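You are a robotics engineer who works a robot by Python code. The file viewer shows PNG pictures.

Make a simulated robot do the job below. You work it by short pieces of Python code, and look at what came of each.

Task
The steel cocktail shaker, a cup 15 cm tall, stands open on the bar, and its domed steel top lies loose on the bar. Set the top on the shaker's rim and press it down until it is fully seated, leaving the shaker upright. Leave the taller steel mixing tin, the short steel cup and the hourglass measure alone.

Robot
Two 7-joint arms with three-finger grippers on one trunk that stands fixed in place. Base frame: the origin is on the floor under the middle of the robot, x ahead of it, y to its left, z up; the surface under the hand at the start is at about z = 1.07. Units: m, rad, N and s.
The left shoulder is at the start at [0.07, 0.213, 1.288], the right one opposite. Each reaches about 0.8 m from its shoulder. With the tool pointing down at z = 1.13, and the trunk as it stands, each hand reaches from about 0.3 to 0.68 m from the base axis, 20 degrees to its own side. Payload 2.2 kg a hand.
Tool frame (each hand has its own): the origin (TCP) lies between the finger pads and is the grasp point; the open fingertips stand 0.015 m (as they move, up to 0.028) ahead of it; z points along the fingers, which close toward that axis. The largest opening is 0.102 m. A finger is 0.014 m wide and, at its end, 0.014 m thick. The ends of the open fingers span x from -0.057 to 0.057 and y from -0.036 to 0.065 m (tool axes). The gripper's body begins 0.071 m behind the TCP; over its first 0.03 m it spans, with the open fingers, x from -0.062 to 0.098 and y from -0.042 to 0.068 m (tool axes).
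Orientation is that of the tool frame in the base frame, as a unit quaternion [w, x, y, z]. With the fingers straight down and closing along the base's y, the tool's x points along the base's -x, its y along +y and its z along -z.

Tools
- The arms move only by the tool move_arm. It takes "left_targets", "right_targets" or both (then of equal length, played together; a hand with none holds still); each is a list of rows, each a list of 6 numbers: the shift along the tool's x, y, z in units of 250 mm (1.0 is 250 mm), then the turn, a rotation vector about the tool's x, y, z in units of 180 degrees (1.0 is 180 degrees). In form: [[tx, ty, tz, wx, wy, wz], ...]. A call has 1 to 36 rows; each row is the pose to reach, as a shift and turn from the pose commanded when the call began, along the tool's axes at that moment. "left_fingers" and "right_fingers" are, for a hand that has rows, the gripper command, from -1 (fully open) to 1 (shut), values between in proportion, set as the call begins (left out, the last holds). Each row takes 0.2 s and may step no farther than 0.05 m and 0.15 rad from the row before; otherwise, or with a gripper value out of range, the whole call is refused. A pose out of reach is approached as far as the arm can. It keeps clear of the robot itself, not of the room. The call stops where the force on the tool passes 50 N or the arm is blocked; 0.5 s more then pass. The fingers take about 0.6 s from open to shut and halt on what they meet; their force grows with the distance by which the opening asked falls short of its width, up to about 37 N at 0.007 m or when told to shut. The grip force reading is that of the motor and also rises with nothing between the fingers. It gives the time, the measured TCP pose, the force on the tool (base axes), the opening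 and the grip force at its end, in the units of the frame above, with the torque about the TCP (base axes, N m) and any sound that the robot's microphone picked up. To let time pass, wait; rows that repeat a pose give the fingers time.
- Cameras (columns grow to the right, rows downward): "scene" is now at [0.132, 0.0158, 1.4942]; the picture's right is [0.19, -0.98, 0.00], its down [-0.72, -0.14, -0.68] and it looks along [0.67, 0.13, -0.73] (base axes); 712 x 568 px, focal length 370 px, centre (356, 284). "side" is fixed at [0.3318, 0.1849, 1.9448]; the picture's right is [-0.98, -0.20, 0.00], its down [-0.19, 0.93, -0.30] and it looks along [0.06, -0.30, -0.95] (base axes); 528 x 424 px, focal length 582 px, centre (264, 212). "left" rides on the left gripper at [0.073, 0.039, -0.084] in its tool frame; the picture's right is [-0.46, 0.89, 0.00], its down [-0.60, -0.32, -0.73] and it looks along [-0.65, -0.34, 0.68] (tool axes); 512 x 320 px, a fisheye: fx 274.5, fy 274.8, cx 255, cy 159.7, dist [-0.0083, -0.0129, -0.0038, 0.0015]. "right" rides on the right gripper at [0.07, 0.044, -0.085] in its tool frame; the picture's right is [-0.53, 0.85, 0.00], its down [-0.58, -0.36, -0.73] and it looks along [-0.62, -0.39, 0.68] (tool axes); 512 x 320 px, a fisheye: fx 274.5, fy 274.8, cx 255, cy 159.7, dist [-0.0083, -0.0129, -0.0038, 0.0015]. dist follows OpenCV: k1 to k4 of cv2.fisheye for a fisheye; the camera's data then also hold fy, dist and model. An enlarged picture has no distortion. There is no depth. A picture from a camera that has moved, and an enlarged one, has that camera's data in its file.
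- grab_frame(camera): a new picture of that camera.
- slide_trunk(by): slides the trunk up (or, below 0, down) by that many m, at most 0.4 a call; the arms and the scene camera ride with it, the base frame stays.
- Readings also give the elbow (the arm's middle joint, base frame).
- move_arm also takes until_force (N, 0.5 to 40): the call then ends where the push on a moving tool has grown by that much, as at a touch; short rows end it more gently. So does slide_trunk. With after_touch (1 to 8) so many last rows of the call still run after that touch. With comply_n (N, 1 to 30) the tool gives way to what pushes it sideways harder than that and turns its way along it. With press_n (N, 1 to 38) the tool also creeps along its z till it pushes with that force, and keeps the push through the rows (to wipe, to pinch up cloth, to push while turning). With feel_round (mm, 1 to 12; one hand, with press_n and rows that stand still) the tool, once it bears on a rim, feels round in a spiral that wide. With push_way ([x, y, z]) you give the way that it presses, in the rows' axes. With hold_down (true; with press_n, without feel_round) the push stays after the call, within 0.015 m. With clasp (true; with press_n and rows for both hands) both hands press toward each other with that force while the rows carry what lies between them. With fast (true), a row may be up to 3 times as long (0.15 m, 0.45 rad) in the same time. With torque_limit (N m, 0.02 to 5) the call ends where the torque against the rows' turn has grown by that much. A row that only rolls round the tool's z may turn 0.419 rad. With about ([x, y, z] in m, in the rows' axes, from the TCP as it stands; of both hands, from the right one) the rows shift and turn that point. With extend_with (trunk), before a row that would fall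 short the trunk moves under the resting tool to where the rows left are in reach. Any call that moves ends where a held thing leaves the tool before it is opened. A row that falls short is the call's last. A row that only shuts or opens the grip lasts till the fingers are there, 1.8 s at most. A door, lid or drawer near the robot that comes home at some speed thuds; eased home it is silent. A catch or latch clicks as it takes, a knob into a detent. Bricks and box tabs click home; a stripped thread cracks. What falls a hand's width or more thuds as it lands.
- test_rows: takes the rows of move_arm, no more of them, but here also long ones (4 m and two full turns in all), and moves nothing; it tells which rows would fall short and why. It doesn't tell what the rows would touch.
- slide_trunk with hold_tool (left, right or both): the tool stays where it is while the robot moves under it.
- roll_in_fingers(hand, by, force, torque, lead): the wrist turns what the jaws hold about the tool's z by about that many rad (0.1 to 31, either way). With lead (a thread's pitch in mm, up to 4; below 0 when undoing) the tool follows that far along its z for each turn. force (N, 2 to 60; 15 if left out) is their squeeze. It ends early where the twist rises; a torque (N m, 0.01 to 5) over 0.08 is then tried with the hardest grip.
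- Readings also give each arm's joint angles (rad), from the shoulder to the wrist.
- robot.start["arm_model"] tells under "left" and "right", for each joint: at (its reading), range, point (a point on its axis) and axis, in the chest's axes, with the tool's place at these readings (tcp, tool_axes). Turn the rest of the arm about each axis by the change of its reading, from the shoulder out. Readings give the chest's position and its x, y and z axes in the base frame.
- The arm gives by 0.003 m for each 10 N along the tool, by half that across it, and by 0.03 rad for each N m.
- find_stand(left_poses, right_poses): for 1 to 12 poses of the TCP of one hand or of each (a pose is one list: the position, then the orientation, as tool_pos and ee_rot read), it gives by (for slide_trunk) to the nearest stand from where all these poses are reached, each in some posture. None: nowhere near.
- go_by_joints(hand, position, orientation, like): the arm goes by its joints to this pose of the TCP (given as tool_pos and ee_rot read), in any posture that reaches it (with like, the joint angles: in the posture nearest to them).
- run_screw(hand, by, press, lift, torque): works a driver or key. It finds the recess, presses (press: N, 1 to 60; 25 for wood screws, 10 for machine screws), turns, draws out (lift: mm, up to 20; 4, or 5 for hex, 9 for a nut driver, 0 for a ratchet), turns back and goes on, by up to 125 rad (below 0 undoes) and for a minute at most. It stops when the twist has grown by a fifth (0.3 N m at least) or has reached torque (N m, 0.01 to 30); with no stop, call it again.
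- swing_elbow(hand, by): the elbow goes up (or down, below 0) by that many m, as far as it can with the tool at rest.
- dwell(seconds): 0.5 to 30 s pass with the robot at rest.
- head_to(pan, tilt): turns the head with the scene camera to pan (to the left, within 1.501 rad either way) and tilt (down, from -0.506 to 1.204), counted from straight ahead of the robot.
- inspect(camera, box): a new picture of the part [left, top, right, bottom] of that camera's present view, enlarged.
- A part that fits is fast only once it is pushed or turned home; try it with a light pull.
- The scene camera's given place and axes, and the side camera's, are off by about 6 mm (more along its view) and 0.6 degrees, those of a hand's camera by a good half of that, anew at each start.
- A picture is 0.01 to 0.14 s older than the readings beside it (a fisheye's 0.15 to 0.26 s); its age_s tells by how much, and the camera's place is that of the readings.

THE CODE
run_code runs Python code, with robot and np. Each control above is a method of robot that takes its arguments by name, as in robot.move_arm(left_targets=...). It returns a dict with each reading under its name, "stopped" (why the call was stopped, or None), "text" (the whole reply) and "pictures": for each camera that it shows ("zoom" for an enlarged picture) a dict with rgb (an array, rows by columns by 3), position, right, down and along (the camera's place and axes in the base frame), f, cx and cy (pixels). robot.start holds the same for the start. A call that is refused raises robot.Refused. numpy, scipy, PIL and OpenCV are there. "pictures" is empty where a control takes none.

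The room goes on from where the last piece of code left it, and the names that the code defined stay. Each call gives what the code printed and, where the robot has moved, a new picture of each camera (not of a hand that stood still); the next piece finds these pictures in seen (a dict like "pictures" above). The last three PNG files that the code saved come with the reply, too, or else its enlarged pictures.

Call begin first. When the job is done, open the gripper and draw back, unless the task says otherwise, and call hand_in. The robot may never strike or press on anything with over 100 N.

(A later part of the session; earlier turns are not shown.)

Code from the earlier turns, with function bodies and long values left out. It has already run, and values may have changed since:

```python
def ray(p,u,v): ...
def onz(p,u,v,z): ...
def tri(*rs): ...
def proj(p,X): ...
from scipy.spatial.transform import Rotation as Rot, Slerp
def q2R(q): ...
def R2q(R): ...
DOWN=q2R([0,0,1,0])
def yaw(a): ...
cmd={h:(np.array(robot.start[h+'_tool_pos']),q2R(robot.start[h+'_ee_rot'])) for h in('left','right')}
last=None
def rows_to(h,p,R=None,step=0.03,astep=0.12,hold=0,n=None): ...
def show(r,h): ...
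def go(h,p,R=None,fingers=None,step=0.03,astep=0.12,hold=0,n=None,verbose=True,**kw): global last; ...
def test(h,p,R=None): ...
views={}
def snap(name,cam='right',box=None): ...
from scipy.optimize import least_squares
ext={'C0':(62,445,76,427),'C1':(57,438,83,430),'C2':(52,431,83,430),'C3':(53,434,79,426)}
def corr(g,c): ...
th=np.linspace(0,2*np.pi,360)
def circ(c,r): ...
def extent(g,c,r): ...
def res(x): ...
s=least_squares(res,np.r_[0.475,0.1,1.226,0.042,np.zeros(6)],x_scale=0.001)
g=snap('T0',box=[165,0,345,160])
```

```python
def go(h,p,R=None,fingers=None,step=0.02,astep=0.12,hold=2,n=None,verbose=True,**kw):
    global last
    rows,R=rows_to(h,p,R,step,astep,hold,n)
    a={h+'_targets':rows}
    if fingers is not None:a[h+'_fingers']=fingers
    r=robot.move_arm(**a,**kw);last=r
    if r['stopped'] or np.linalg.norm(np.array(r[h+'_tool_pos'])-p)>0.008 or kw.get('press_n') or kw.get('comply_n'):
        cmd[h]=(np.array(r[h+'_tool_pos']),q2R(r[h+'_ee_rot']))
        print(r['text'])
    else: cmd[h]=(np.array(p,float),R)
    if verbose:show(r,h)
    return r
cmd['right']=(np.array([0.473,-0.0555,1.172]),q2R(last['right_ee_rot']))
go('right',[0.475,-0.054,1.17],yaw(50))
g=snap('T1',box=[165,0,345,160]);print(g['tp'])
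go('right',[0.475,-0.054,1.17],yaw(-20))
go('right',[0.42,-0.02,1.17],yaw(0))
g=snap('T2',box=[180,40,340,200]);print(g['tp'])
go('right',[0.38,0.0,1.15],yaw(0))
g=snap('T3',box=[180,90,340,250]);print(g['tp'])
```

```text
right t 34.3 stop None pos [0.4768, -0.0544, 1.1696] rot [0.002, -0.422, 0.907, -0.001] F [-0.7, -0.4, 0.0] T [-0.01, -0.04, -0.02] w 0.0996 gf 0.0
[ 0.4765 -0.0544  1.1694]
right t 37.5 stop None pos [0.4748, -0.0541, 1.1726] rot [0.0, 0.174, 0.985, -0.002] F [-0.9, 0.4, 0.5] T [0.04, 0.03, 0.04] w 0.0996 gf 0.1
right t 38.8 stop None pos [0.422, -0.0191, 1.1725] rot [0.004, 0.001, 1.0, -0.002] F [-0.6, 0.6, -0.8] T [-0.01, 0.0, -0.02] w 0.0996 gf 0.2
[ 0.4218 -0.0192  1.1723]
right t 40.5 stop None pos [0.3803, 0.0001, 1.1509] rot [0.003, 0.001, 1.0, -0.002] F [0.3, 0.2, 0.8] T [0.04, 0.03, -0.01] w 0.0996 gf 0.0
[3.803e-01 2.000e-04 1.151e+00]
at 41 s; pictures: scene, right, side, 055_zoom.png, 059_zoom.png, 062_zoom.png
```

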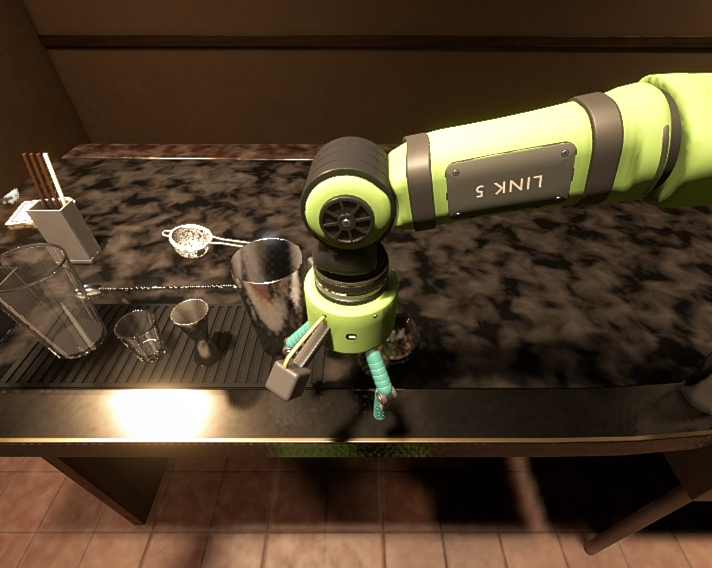

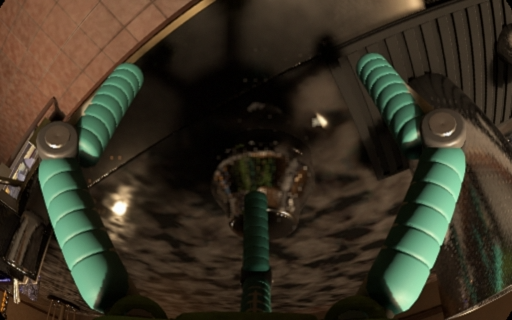

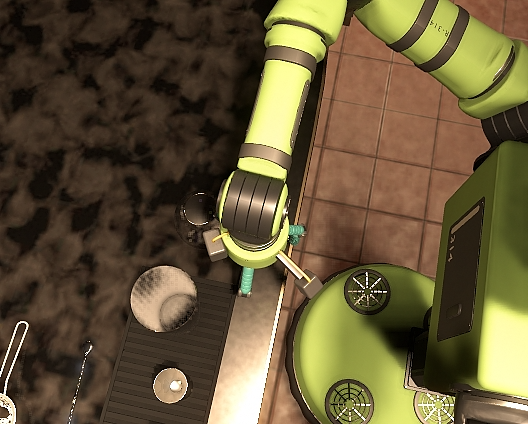

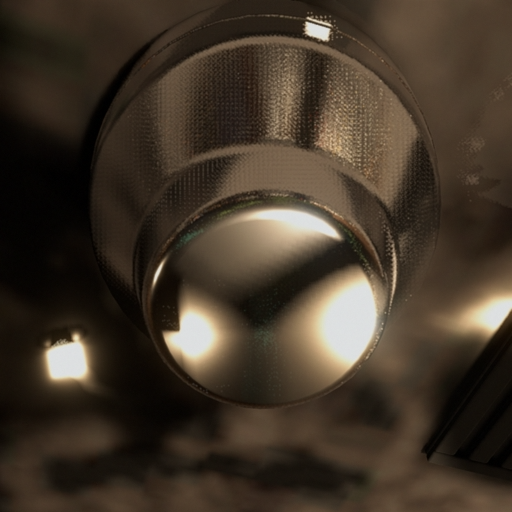

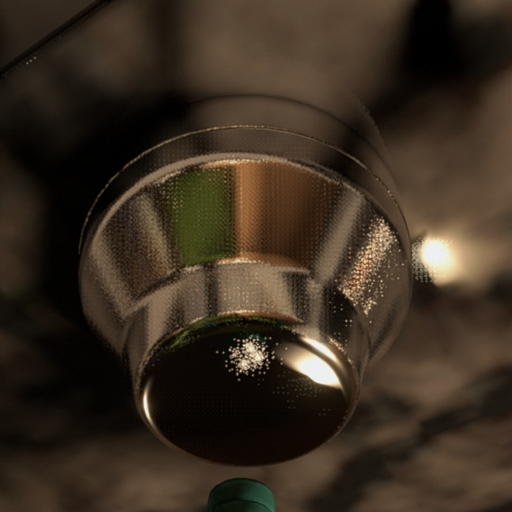

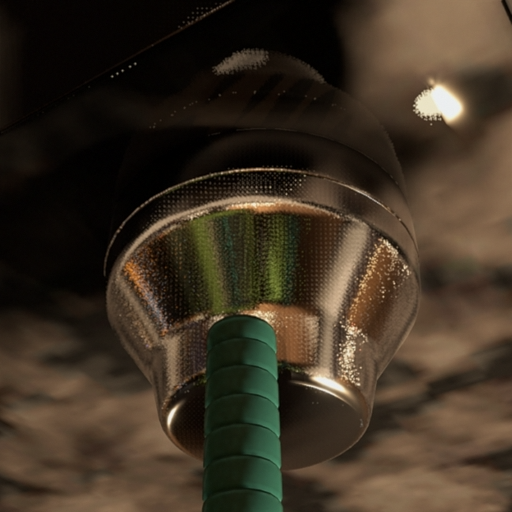

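```python
go('right',[0.40,-0.03,1.19],yaw(0))
go('right',[0.475,-0.054,1.19],yaw(0))
N=np.nan
obs=[]  # view, feature, extents
for k,e in ext.items(): obs.append((k,'rim',e))
obs+=[('T0','cap',(160,393,N,397)),('T1','cap',(146,383,N,407)),('T2','cap',(142,358,N,466)),('T3','cap',(163,370,N,469)),
('T0','cap',(N,N,184,N)),('T1','cap',(N,N,195,N)),('T2','cap',(N,N,315,N)),
('T0','b0',(100,451,N,N)),('T1','b0',(90,439,14,N)),('T2','b0',(79,412,126,N)),('T3','b0',(104,420,168,N)),
('T0','b1',(N,N,24,N)),('T1','b1',(N,N,38,N)),('T2','b1',(N,N,155,N)),('T3','b1',(N,N,202,N)),
('T0','neck',(146,410,130,N)),('T1','neck',(134,399,145,N)),('T2','neck',(N,N,260,N)),('C2','cap',(206,314,N,494))]
feat=['cap','b0','b1','neck']
def unpack(x):
    d={'rim':(x[:3],x[3])}
    for i,f in enumerate(feat): d[f]=([x[4],x[5],x[6+2*i]],x[7+2*i])
    return d,x[14:20]
def res(x):
    d,c=unpack(x);o=[]
    for k,f,e in obs:
        rr=(extent(corr(views[k],c),*d[f])-np.array(e,float))/3;o+=list(rr[~np.isnan(rr)])
    return np.r_[o,c[:3]/0.003,c[3:]/0.006,(d['b1'][1]-d['b0'][1])/0.0005]
s=least_squares(res,np.r_[0.475,0.1,1.226,0.042,0.475,-0.054,1.125,0.021,1.08,0.042,1.09,0.042,1.11,0.026,np.zeros(6)],x_scale=0.001)
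d,cal=unpack(s.x)
for k,v in d.items():print(k,np.round(v[0],4),round(v[1],4))
print(cal.round(4),s.fun.round(1)); print(np.sqrt(np.diag(np.linalg.inv(s.jac.T@s.jac))).round(4))
```

```text
right t 42.2 stop None pos [0.4007, -0.0299, 1.1902] rot [0.002, 0.0, 1.0, -0.002] F [-1.0, -0.9, -0.1] T [0.0, 0.05, 0.03] w 0.0996 gf 0.1
right t 43.7 stop None pos [0.4745, -0.0541, 1.1893] rot [-0.001, 0.001, 1.0, -0.001] F [-0.5, -0.1, 0.2] T [-0.04, 0.0, 0.0] w 0.0996 gf 0.0
rim [0.4739 0.1005 1.2245] 0.0427
cap [ 0.4745 -0.0499  1.128 ] 0.0262
b0 [ 0.4745 -0.0499  1.0829] 0.0459
b1 [ 0.4745 -0.0499  1.0951] 0.0453
neck [ 0.4745 -0.0499  1.1142] 0.0309
[-0.0032 -0.      0.0002 -0.003   0.0013  0.0012] [ 1.2  0.1  2.3  1.   1.   0.9 -1.4 -0.6 -1.8 -1.1 -0.4  0.2  0.9  0.5
 -0.9 -0.1 -0.4  1.5 -0.4  0.2  0.6  0.1 -1.4 -0.4 -0.6  0.2 -0.4 -0.9
 -0.2  1.3  0.5 -0.  -0.6 -0.1 -0.2  1.2  0.   0.1 -0.1  0.2  0.3 -0.3
 -1.  -0.7  0.2  0.5 -0.6 -0.2  0.2 -0.4 -0.5  0.2 -0.3  0.8 -0.   0.3
 -1.1 -0.   0.1 -0.5  0.2  0.2 -1.2]
[0.0002 0.0003 0.0033 0.0004 0.0004 0.0003 0.0032 0.0003 0.0033 0.0004
 0.0032 0.0006 0.0033 0.0004 0.0007 0.0008 0.003  0.0042 0.0043 0.0034]
at 44 s; pictures: scene, right, side
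```

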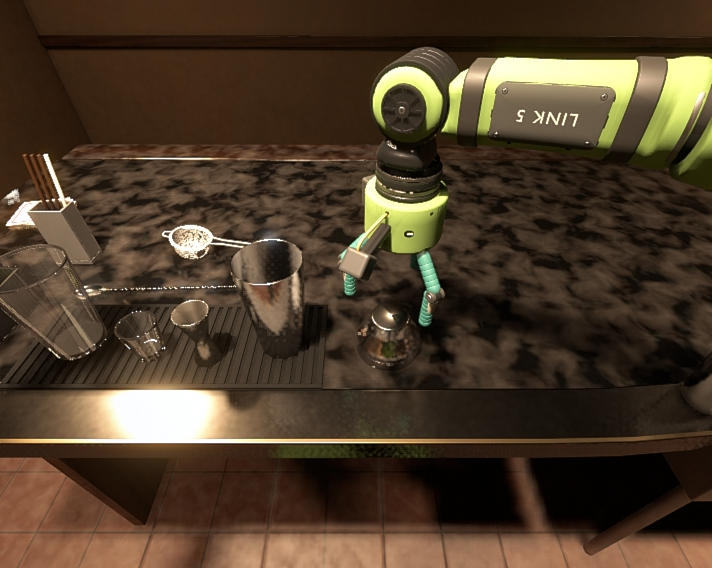

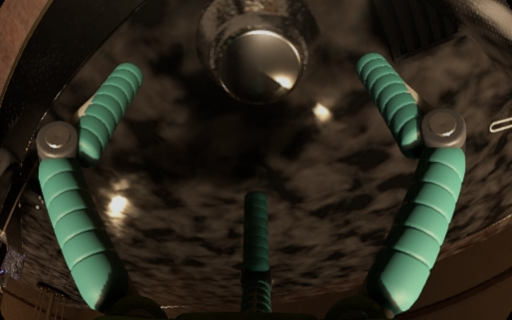

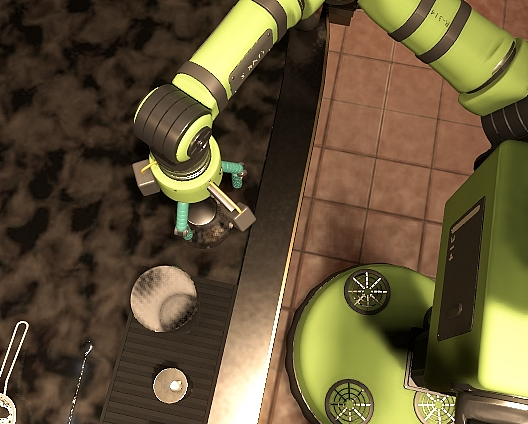

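```python
TOP=np.array([0.4745,-0.0499])
go('right',[*TOP,1.14],DOWN,fingers=-1,step=0.01)
r=go('right',[*TOP,1.112],DOWN,step=0.004,until_force=3)
g=snap('G0');print(g['tp'])
z=robot.inspect(camera='scene',box=[320,270,460,390])
z=robot.inspect(camera='right',box=[96,0,416,260])
```

```text
right t 45.3 stop None pos [0.4751, -0.0484, 1.1409] rot [0.0, 0.001, 1.0, -0.001] F [-0.3, 0.2, -0.7] T [0.01, 0.04, 0.02] w 0.0996 gf 0.0
right t 47.3 stop None pos [0.4741, -0.0499, 1.1137] rot [0.0, 0.001, 1.0, -0.001] F [-0.4, 0.1, -1.1] T [0.03, 0.02, -0.01] w 0.0996 gf 0.1
[ 0.4741 -0.0498  1.1138]
at 48 s; pictures: scene, right, side, 071_zoom.png, 072_zoom.png
```

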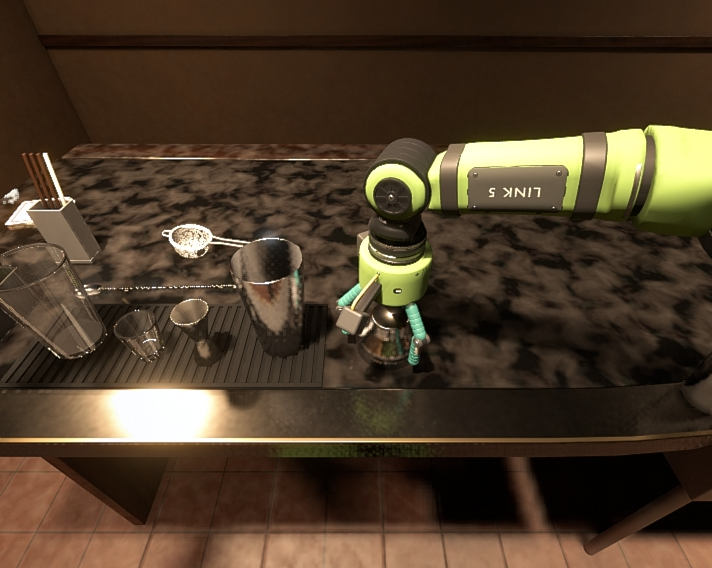

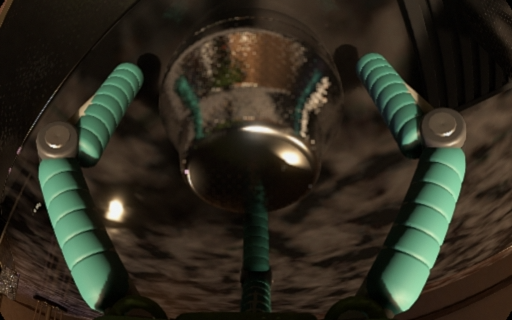

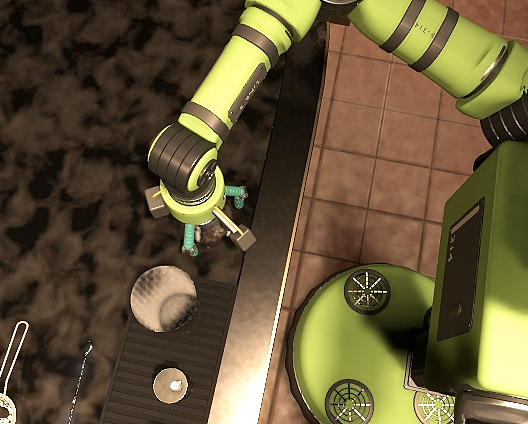

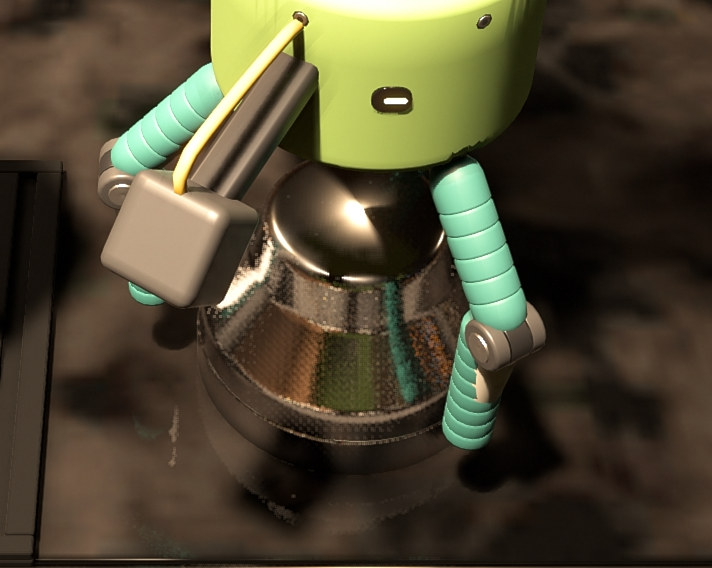

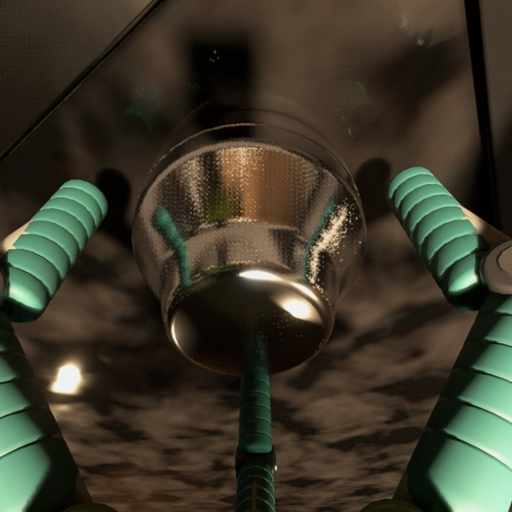

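```python
r=go('right',[*TOP,1.078],DOWN,step=0.002,until_force=2.5,hold=0)
z=robot.inspect(camera='scene',box=[320,280,460,400])
z=robot.inspect(camera='right',box=[96,0,416,260])
```

```text
time: 51.9
left_tool_pos: [0.381, 0.3604, 1.3996]
left_ee_rot: [-0.001, 0.0, 1.0, -0.002]
left_force: [0.8, 0.3, -0.2]
left_wrist_torque: [0.02, 0.0, -0.01]
left_grip_width: 0.0999
left_grip_force: 0.1
left_joint angles: [2.848, 0.897, -2.311, 1.44, 2.224, -2.019, 0.405]
left_elbow: [0.1493, 0.4365, 1.4753]
right_tool_pos: [0.4744, -0.0497, 1.084]
right_ee_rot: [0.0, 0.001, 1.0, 0.0]
right_force: [0.1, 0.6, -0.3]
right_wrist_torque: [-0.02, -0.02, 0.0]
right_grip_width: 0.0996
right_grip_force: 0.2
right_joint angles: [1.854, 0.358, -1.906, 1.642, -1.316, 1.326, -1.934]
right_elbow: [0.3539, -0.2922, 1.3611]
right joints allow a turn about the tool's z of: [5.236, -1.047]
trunk travel left (down, up): [-0.824, 0.116]
chest position: [0.0002, 0.0005, 1.2853]
chest axes: [[1.0, 0.0, 0.0], [0.0, 1.0, 0.0001], [0.0, -0.0001, 1.0]]
head pan, tilt: [0.0, 0.75]
stopped in row 18 (right hand): the force on the tool changed by as much as was asked; the commanded pose now lies on the row's line, as far along as the tool got
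right t 51.9 stop stopped in row 18 (right hand): the force on the tool changed by as much as was asked; the commanded pose now lies on the row's line, as far along as the tool got pos [0.4744, -0.0497, 1.084] rot [0.0, 0.001, 1.0, 0.0] F [0.1, 0.6, -0.3] T [-0.02, -0.02, 0.0] w 0.0996 gf 0.2
at 52 s; pictures: scene, right, side, 075_zoom.png, 076_zoom.png
```

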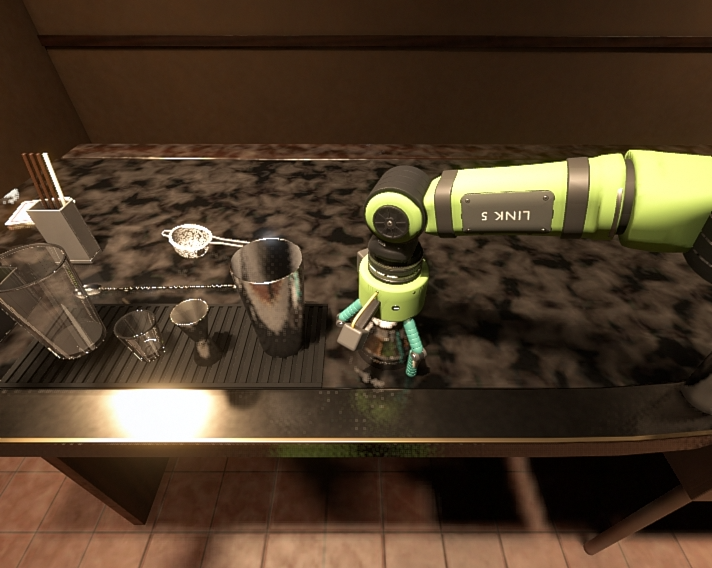

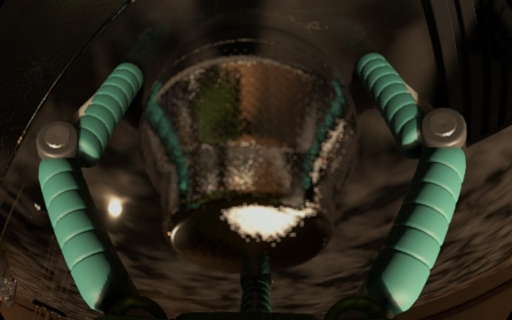

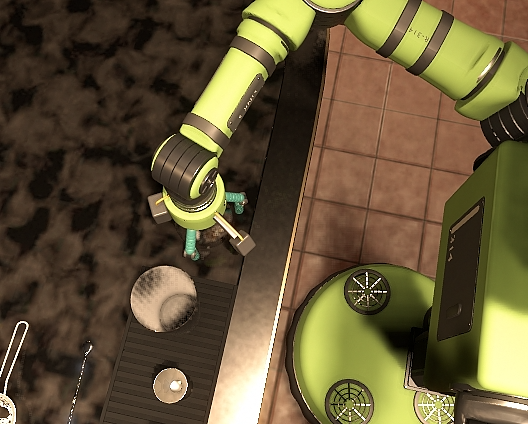

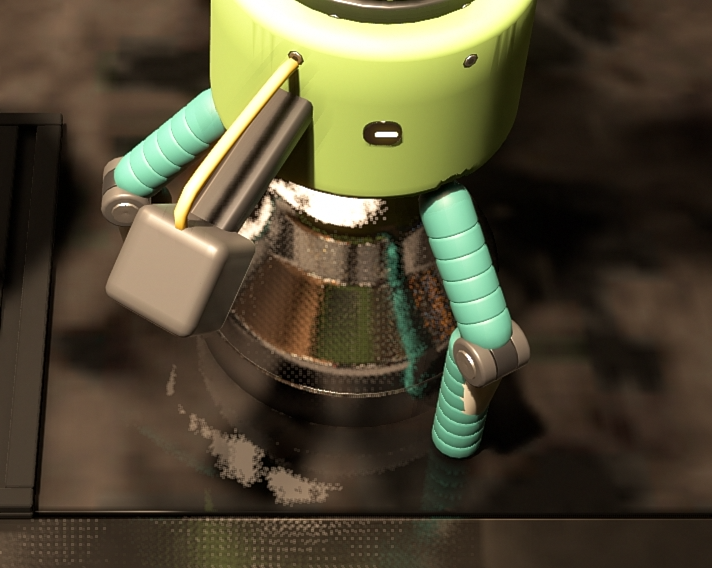

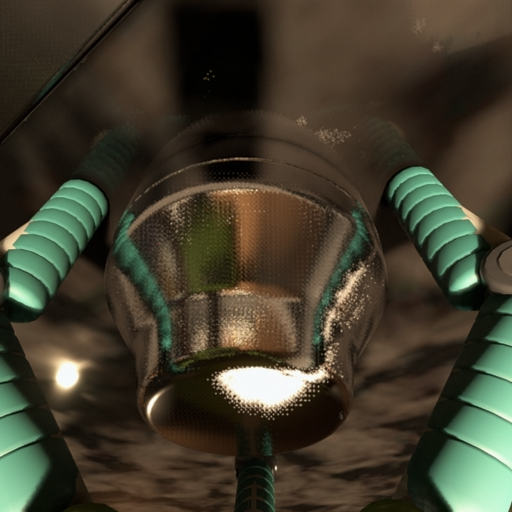

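```python
go('right',[*TOP,1.093],DOWN,step=0.004)
r=go('right',[*TOP,1.093],DOWN,fingers=-0.72,hold=4)
z=robot.inspect(camera='scene',box=[320,280,460,400])
z=robot.inspect(camera='right',box=[96,0,416,260])
```

```text
right t 52.9 stop None pos [0.474, -0.0492, 1.0939] rot [0.0, 0.001, 1.0, 0.0] F [-0.8, 0.5, 0.4] T [-0.01, -0.02, -0.01] w 0.0996 gf 0.1
right t 54.3 stop None pos [0.4741, -0.0494, 1.0942] rot [0.0, 0.0, 1.0, 0.002] F [1.0, -0.8, 3.6] T [0.05, 0.15, 0.01] w 0.0878 gf 13.9
at 54 s; pictures: scene, right, side, 080_zoom.png, 081_zoom.png
```

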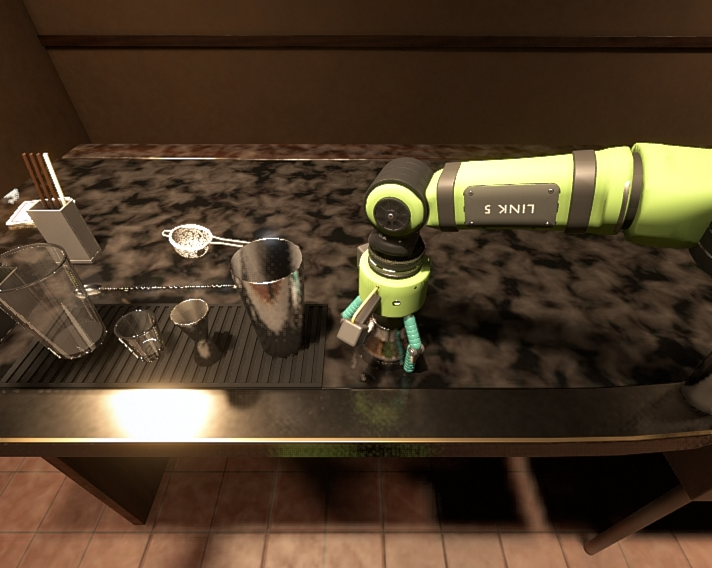

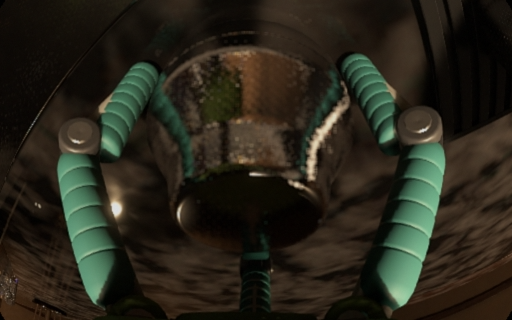

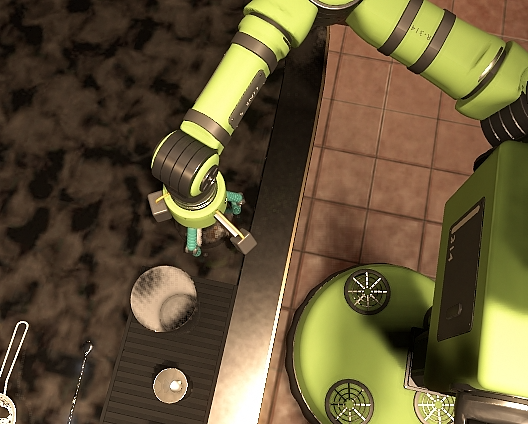

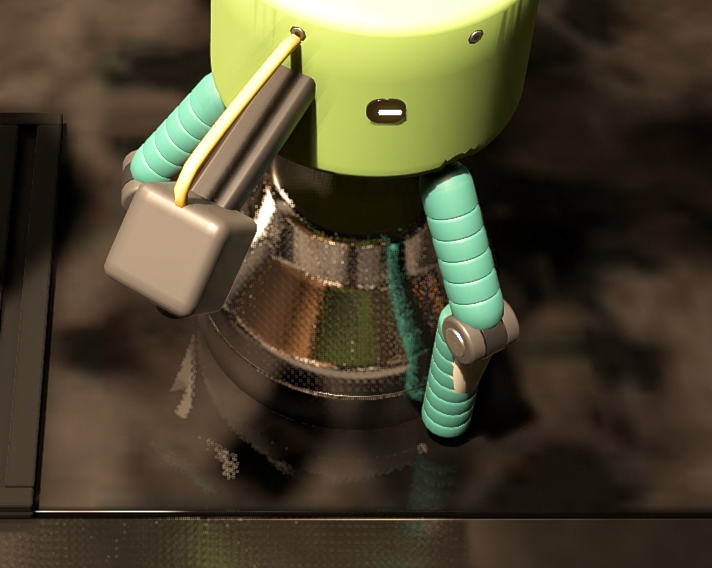

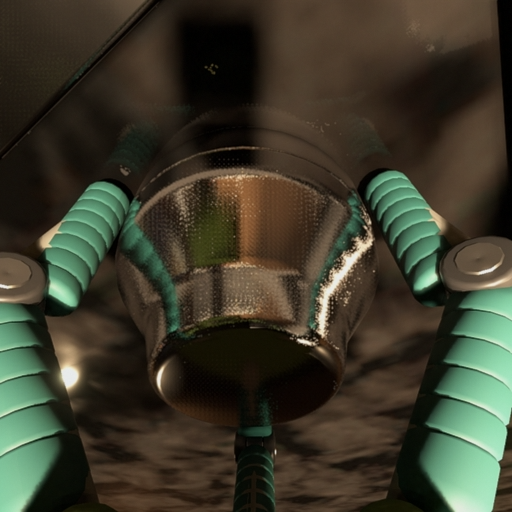

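```python
r=go('right',[*TOP,1.093],DOWN,fingers=-0.64,hold=3)
r=go('right',[*TOP,1.13],DOWN,step=0.006,hold=3)
print(r.get('right_mean force'))
z=robot.inspect(camera='scene',box=[320,260,460,400])
z=robot.inspect(camera='right',box=[96,0,416,260])
```

```text
right t 55.5 stop None pos [0.4741, -0.0492, 1.0944] rot [0.0, 0.0, 1.0, 0.002] F [0.2, 0.3, 2.6] T [-0.07, -0.11, -0.03] w 0.0877 gf 35.3
right t 57.6 stop None pos [0.4756, -0.0489, 1.1285] rot [0.0, 0.0, 1.0, 0.002] F [0.2, -0.8, -1.6] T [0.01, 0.01, 0.02] w 0.0877 gf 35.7
[0.17, 0.17, -0.57]
at 58 s; pictures: scene, right, side, 085_zoom.png, 086_zoom.png
```

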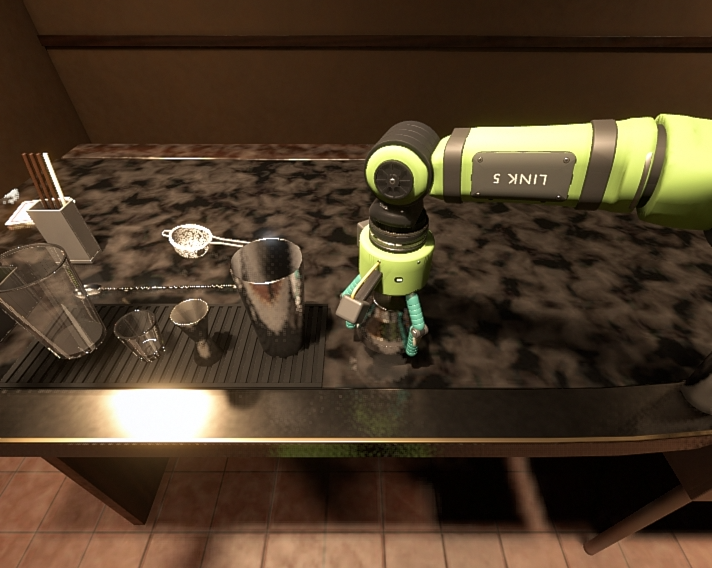

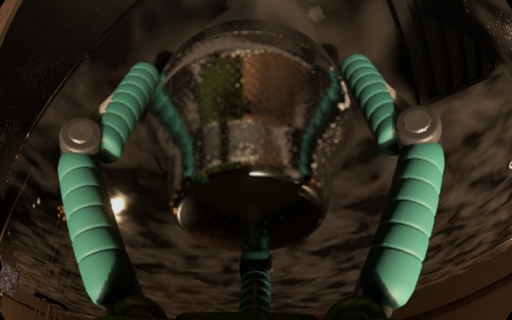

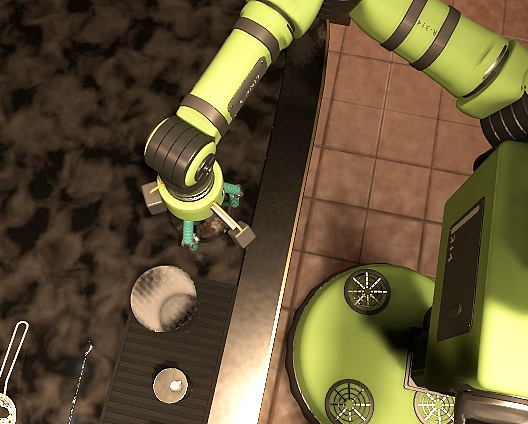

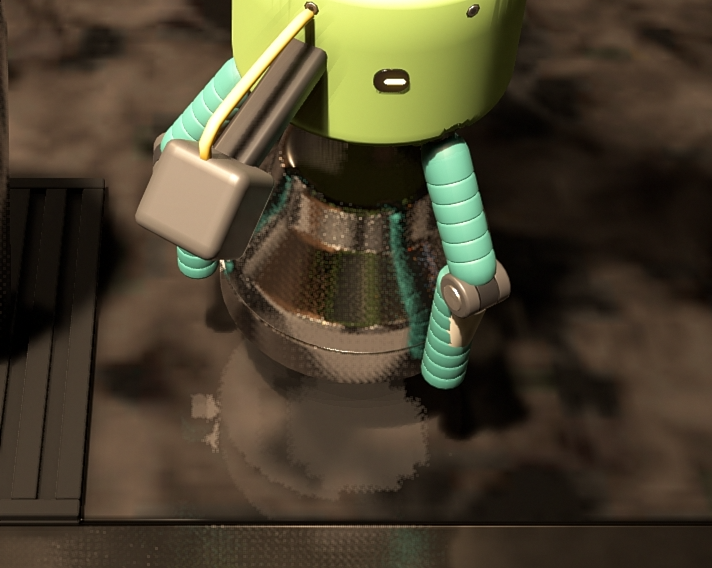

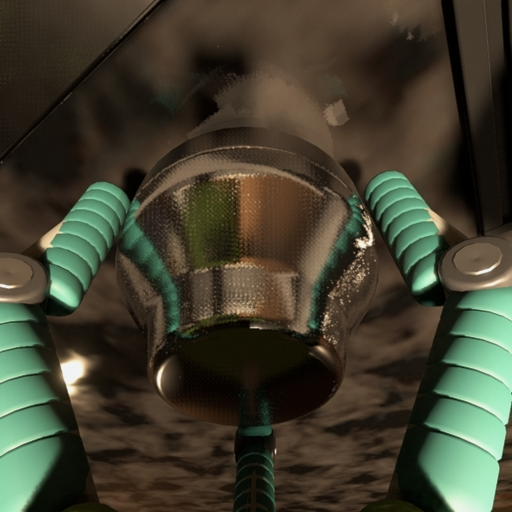

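```python
r=go('right',[*TOP,1.30],DOWN,step=0.015,hold=3)
z=robot.inspect(camera='scene',box=[340,150,480,270])
p0=robot.start['pictures']['left'];R0=q2R(robot.start['left_ee_rot'])
camR=R0.inv().apply(np.array([p0['right'],p0['down'],p0['along']])).T  # columns in tool frame
camP=R0.inv().apply(p0['position']-np.array(robot.start['left_tool_pos']))
def leftpose(cp,az,el):
    a=np.array([np.cos(np.radians(el))*np.cos(np.radians(az)),np.cos(np.radians(el))*np.sin(np.radians(az)),np.sin(np.radians(el))])
    rt=np.cross([0,0,1],a);rt/=np.linalg.norm(rt);dn=np.cross(a,rt)
    R=Rot.from_matrix(np.array([rt,dn,a]).T@camR.T)
    return np.array(cp)-R.apply(camP),R
for cp,az,el in[([0.27,0.36,1.28],-40,-15),([0.27,0.33,1.27],-35,-12),([0.25,0.33,1.26],-32,-10),([0.3,0.38,1.33],-45,-20)]:
    p,R=leftpose(cp,az,el);print(cp,p.round(3),R.apply([0,0,1]).round(2),test('left',p,R))
```

```text
time: 59.0
left_tool_pos: [0.3812, 0.3605, 1.3996]
left_ee_rot: [-0.001, 0.0, 1.0, -0.002]
left_force: [0.2, -0.3, -0.8]
left_wrist_torque: [-0.04, -0.04, -0.02]
left_grip_width: 0.0999
left_grip_force: 0.0
left_joint angles: [2.848, 0.897, -2.311, 1.44, 2.224, -2.019, 0.405]
left_elbow: [0.1493, 0.4365, 1.4753]
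right_tool_pos: [0.4756, -0.0497, 1.1767]
right_ee_rot: [0.001, 0.0, 1.0, 0.002]
right_force: [0.7, -0.2, 0.8]
right_wrist_torque: [0.0, -0.03, 0.04]
right_grip_width: 0.0814
right_grip_force: 0.2
right_joint angles: [1.977, 0.365, -1.784, 1.585, -1.194, 1.508, -1.976]
right_elbow: [0.3394, -0.2944, 1.3966]
right joints allow a turn about the tool's z of: [5.411, -1.047]
trunk travel left (down, up): [-0.824, 0.116]
chest position: [0.0005, 0.0006, 1.2854]
chest axes: [[1.0, 0.0, -0.0002], [0.0, 1.0, 0.0], [0.0002, 0.0, 1.0]]
head pan, tilt: [0.0, 0.75]
heard: thud
stopped in row 5 (right hand): the held thing left the tool; the commanded pose is now the measured one
right t 59.0 stop stopped in row 5 (right hand): the held thing left the tool; the commanded pose is now the measured one pos [0.4756, -0.0497, 1.1767] rot [0.001, 0.0, 1.0, 0.002] F [0.7, -0.2, 0.8] T [0.0, -0.03, 0.04] w 0.0814 gf 0.2
[0.27, 0.36, 1.28] [0.356 0.285 1.244] [ 0.36 -0.3  -0.88] every row is in reach
[0.27, 0.33, 1.27] [0.363 0.262 1.24 ] [ 0.42 -0.29 -0.86] every row is in reach
[0.25, 0.33, 1.26] [0.348 0.267 1.234] [ 0.46 -0.29 -0.84] every row is in reach
[0.3, 0.38, 1.33] [0.376 0.301 1.284] [ 0.28 -0.28 -0.92] every row is in reach
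at 59 s; pictures: scene, right, side, 089_zoom.png
```

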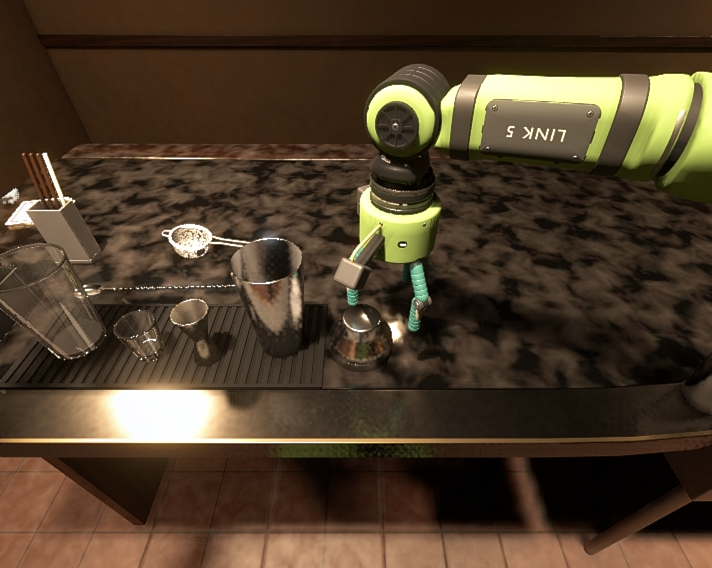

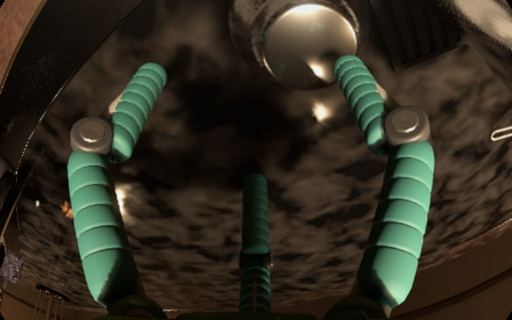

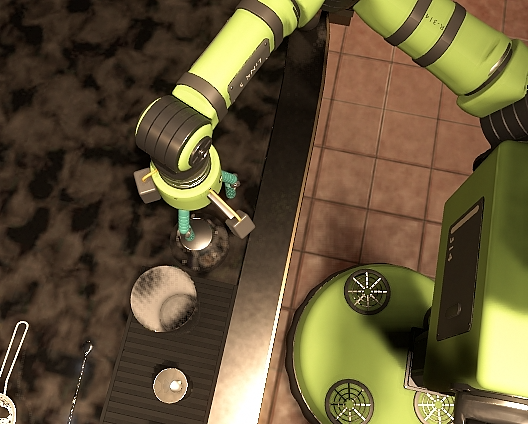

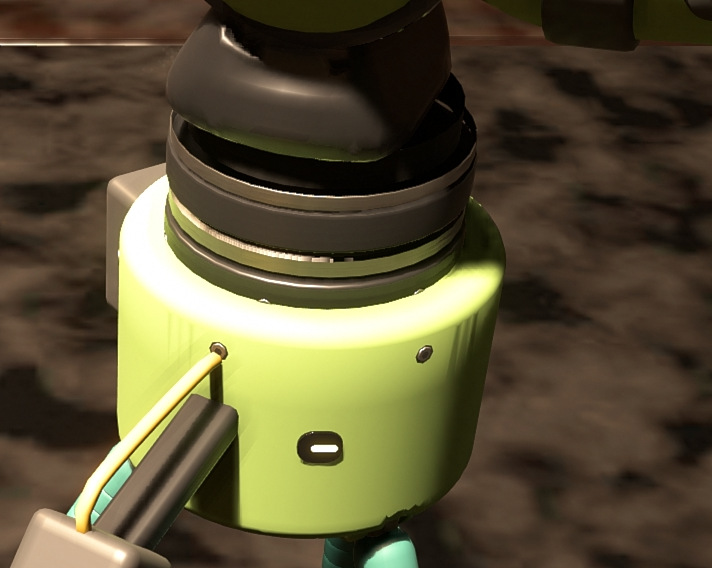

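```python
go('right',[*TOP,1.19],DOWN,fingers=-1,step=0.005)
g=snap('U0',box=[215,0,395,160]);print(g['tp'])
za=robot.inspect(camera='scene',box=[200,225,420,385])['pictures']['zoom']
sd=robot.inspect(camera='side',box=[110,170,270,350])['pictures']['zoom']
```

```text
right t 60.3 stop None pos [0.474, -0.0468, 1.19] rot [0.0, 0.0, 1.0, 0.002] F [-0.8, 0.3, -0.8] T [0.02, 0.03, 0.01] w 0.0996 gf 0.1
[ 0.4739 -0.0469  1.1901]
at 61 s; pictures: scene, right, side, 097_zoom.png, 098_zoom.png, 099_zoom.png
```

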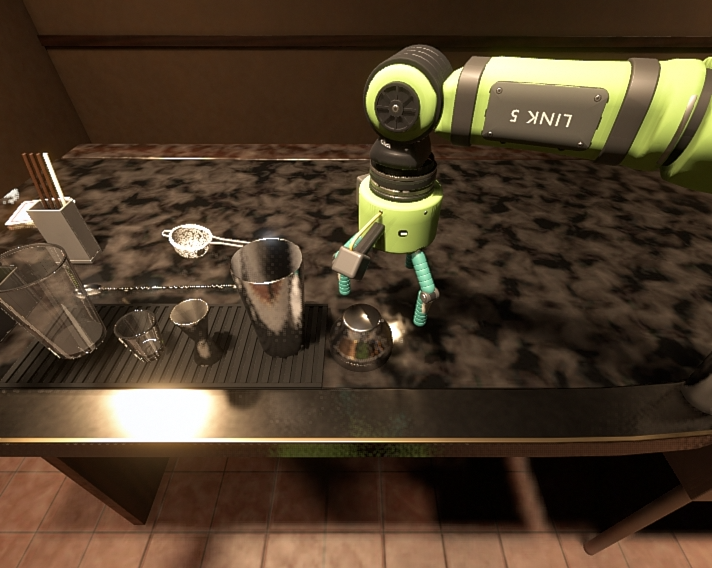

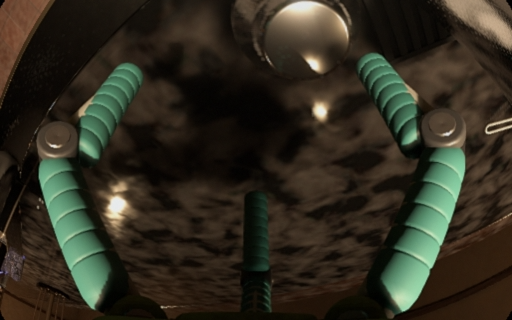

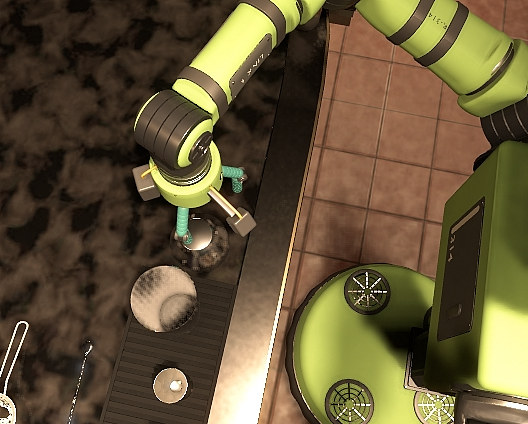

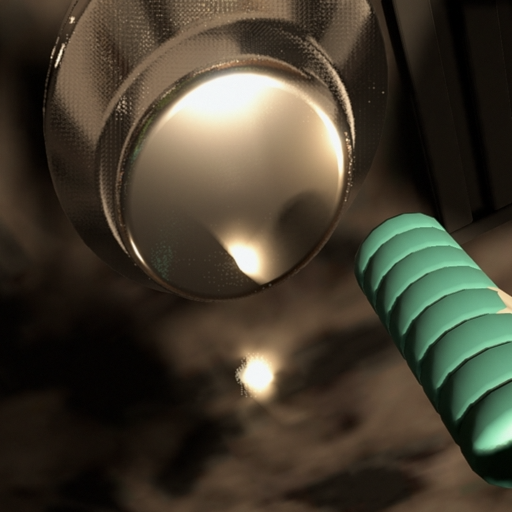

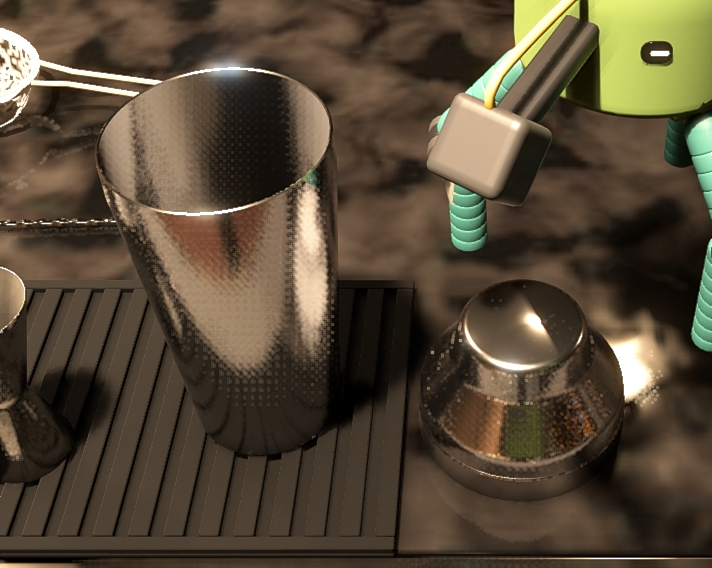

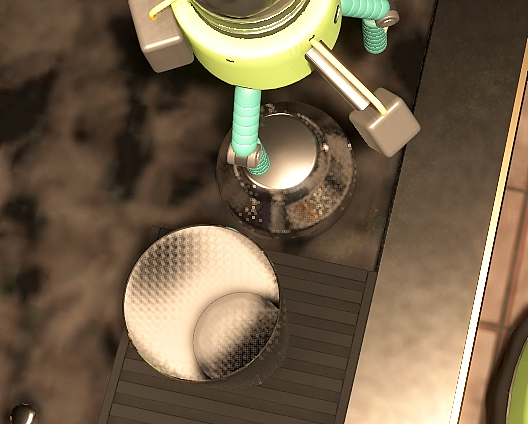

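```python
def fit_top(obs,x0):
    def res(x):
        o=[]
        for k,f,e in obs:
            c,r=d[f];rr=(extent(corr(views[k],cal),[x[0],x[1],c[2]],r)-np.array(e,float))/3;o+=list(rr[~np.isnan(rr)])
        return np.array(o)
    s=least_squares(res,x0,x_scale=0.001);print(s.x.round(4),s.fun.round(1));return s.x
TOP2=fit_top([('U0','cap',(121,347,62,300)),('U0','b0',(44,386,N,N)),('U0','neck',(97,356,18,N))],[0.474,-0.01])
S=seen['side'];tp=views['U0']['tp']
off=np.array([0.4739,0.1005,1.2245])-onz(sd,202,303,1.2245);print('side offset',off)
for nm,u,v,dz in[('box',128,5,.12),('box',150,70,.12),('box',192,62,.11),('knuckle',243,165,.03),('knuckle2',398,20,.03),('cam',421,122,.09),('cam',385,156,.09),('body',250,88,.075),('body',335,30,.075)]:
    q=onz(sd,u,v,tp[2]+dz)+off-tp;print(nm,q.round(3),'r',round(np.hypot(*q[:2]),3),'ang',round(np.degrees(np.arctan2(q[1],q[0]))))
for a in(-170,-179): print(a,test('right',[0.474,-0.06,1.30],yaw(a)))
```

```text
[ 0.472  -0.0098] [-0.7  1.4  0.  -0.   0.1 -1.3  0.4 -0.   0. ]
side offset [-0.00342162  0.00510368  0.        ]
box [0.056 0.022 0.12 ] r 0.06 ang 21
box [0.037 0.053 0.12 ] r 0.064 ang 55
box [0.02  0.041 0.11 ] r 0.046 ang 64
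knuckle [-0.002  0.069  0.03 ] r 0.069 ang 92
knuckle2 [-0.067 -0.031  0.03 ] r 0.074 ang -155
cam [-0.096  0.043  0.09 ] r 0.106 ang 156
cam [-0.082  0.064  0.09 ] r 0.104 ang 142
body [-0.004  0.039  0.075] r 0.039 ang 96
body [-0.04  -0.002  0.075] r 0.04 ang -177
-170 every row is in reach
-179 every row is in reach
at 61 s; pictures: scene, side
```

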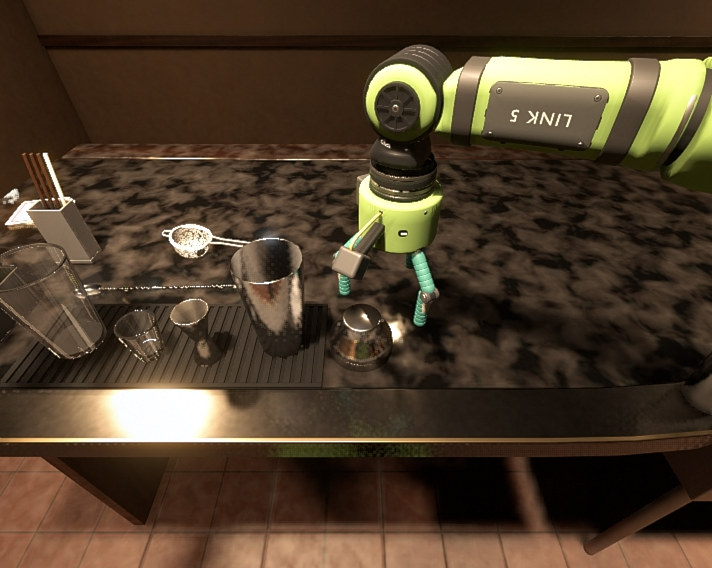

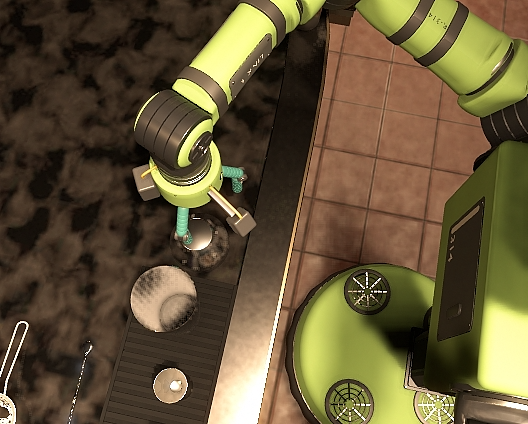

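```python
go('right',[0.474,-0.07,1.25],DOWN)
go('right',[0.474,-0.07,1.25],yaw(-90),hold=0)
go('right',[0.474,-0.07,1.25],yaw(-180))
Y=yaw(-180)
go('right',[0.472,-0.03,1.19],Y,step=0.012)
go('right',[*TOP2,1.16],Y,step=0.006,until_force=3)
g=snap('U1',box=[165,0,345,180]);print(g['tp'])
```

```text
right t 62.1 stop None pos [0.4731, -0.0684, 1.2511] rot [0.001, 0.0, 1.0, 0.002] F [-0.6, 0.2, 0.1] T [0.01, 0.0, -0.01] w 0.0996 gf 0.0
right t 65.4 stop None pos [0.4743, -0.0688, 1.2496] rot [0.0, 0.707, 0.707, 0.0] F [-0.3, 0.5, -0.4] T [0.03, 0.07, 0.02] w 0.0996 gf 0.0
right t 68.6 stop None pos [0.4733, -0.0682, 1.2491] rot [-0.002, 1.0, -0.001, 0.001] F [-0.6, 0.8, -0.1] T [0.0, -0.01, -0.02] w 0.0996 gf 0.0
right t 70.6 stop None pos [0.4698, -0.0293, 1.1904] rot [0.0, 1.0, 0.001, 0.0] F [0.0, -0.2, 0.2] T [0.0, -0.01, 0.01] w 0.0996 gf 0.0
right t 72.7 stop None pos [0.4719, -0.0077, 1.1597] rot [-0.001, 1.0, 0.0, 0.0] F [-0.2, -1.2, 0.4] T [-0.01, -0.01, 0.0] w 0.0996 gf 0.1
[ 0.4716 -0.0076  1.1598]
at 73 s; pictures: scene, right, side, 110_zoom.png
```

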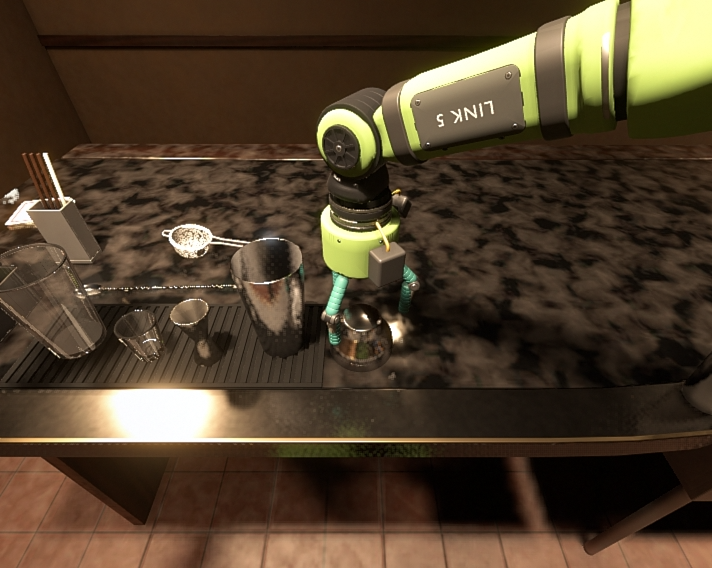

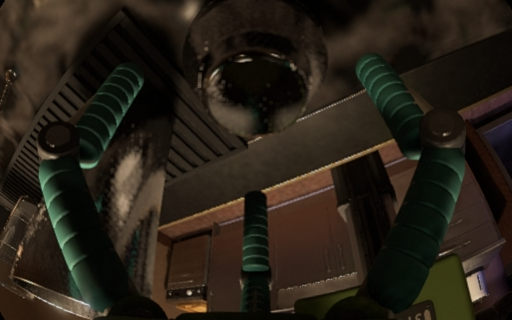

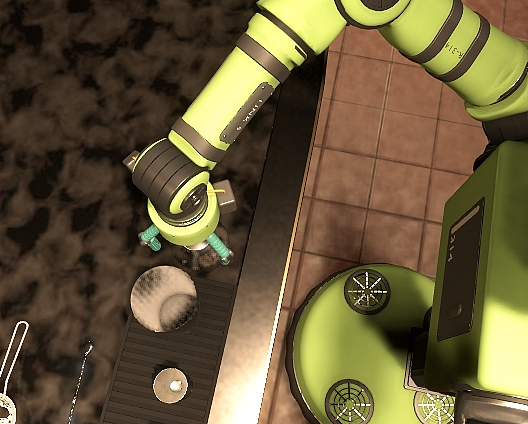

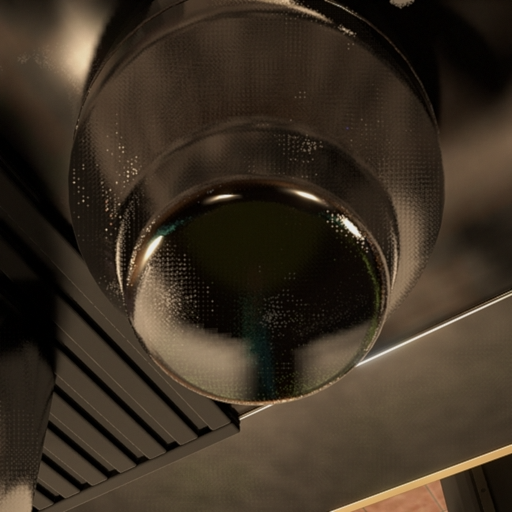

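```python
o1=[('U1','cap',(128,386,181,405)),('U1','b0',(68,445,N,N)),('U1','neck',(116,399,121,N))]
fit_top(o1,[0.474,-0.01])
TOP2=fit_top(o1+[('U0','cap',(121,347,62,300)),('U0','b0',(44,386,N,N)),('U0','neck',(97,356,18,N))],[0.474,-0.01])
r=go('right',[TOP2[0],TOP2[1]-0.001,1.12],Y,step=0.005,until_force=3)
if not r['stopped']:
    e=np.array(r['right_tool_pos'][:2])-TOP2;print(e)
    aim=cmd['right'][0][:2]-0.7*e
    r=go('right',[*aim,1.092],Y,step=0.003,until_force=3)
z=robot.inspect(camera='scene',box=[290,270,430,400])
z=robot.inspect(camera='right',box=[96,0,416,260])
```

```text
[ 0.47   -0.0106] [ 0.4 -0.3 -0.1 -1.5  1.2 -1.1 -0.2 -0.1  0.5]
[ 0.4709 -0.0103] [-0.9 -1.3 -1.3 -2.1  0.1 -1.9 -1.4 -1.1 -0.6 -2.2  0.2 -1.4 -0.8 -1.2
 -2.3 -0.9 -1.2 -1.4]
right t 75.5 stop None pos [0.4712, -0.0119, 1.1185] rot [-0.001, 1.0, 0.001, 0.0] F [1.0, -0.2, 0.2] T [0.01, 0.0, 0.03] w 0.0996 gf 0.1
[ 0.00034853 -0.0016361 ]
right t 78.1 stop None pos [0.4694, -0.0088, 1.0923] rot [-0.001, 1.0, 0.0, 0.0] F [0.1, 0.1, 0.9] T [0.02, 0.02, 0.02] w 0.0996 gf 0.0
at 78 s; pictures: scene, right, side, 114_zoom.png, 115_zoom.png
```

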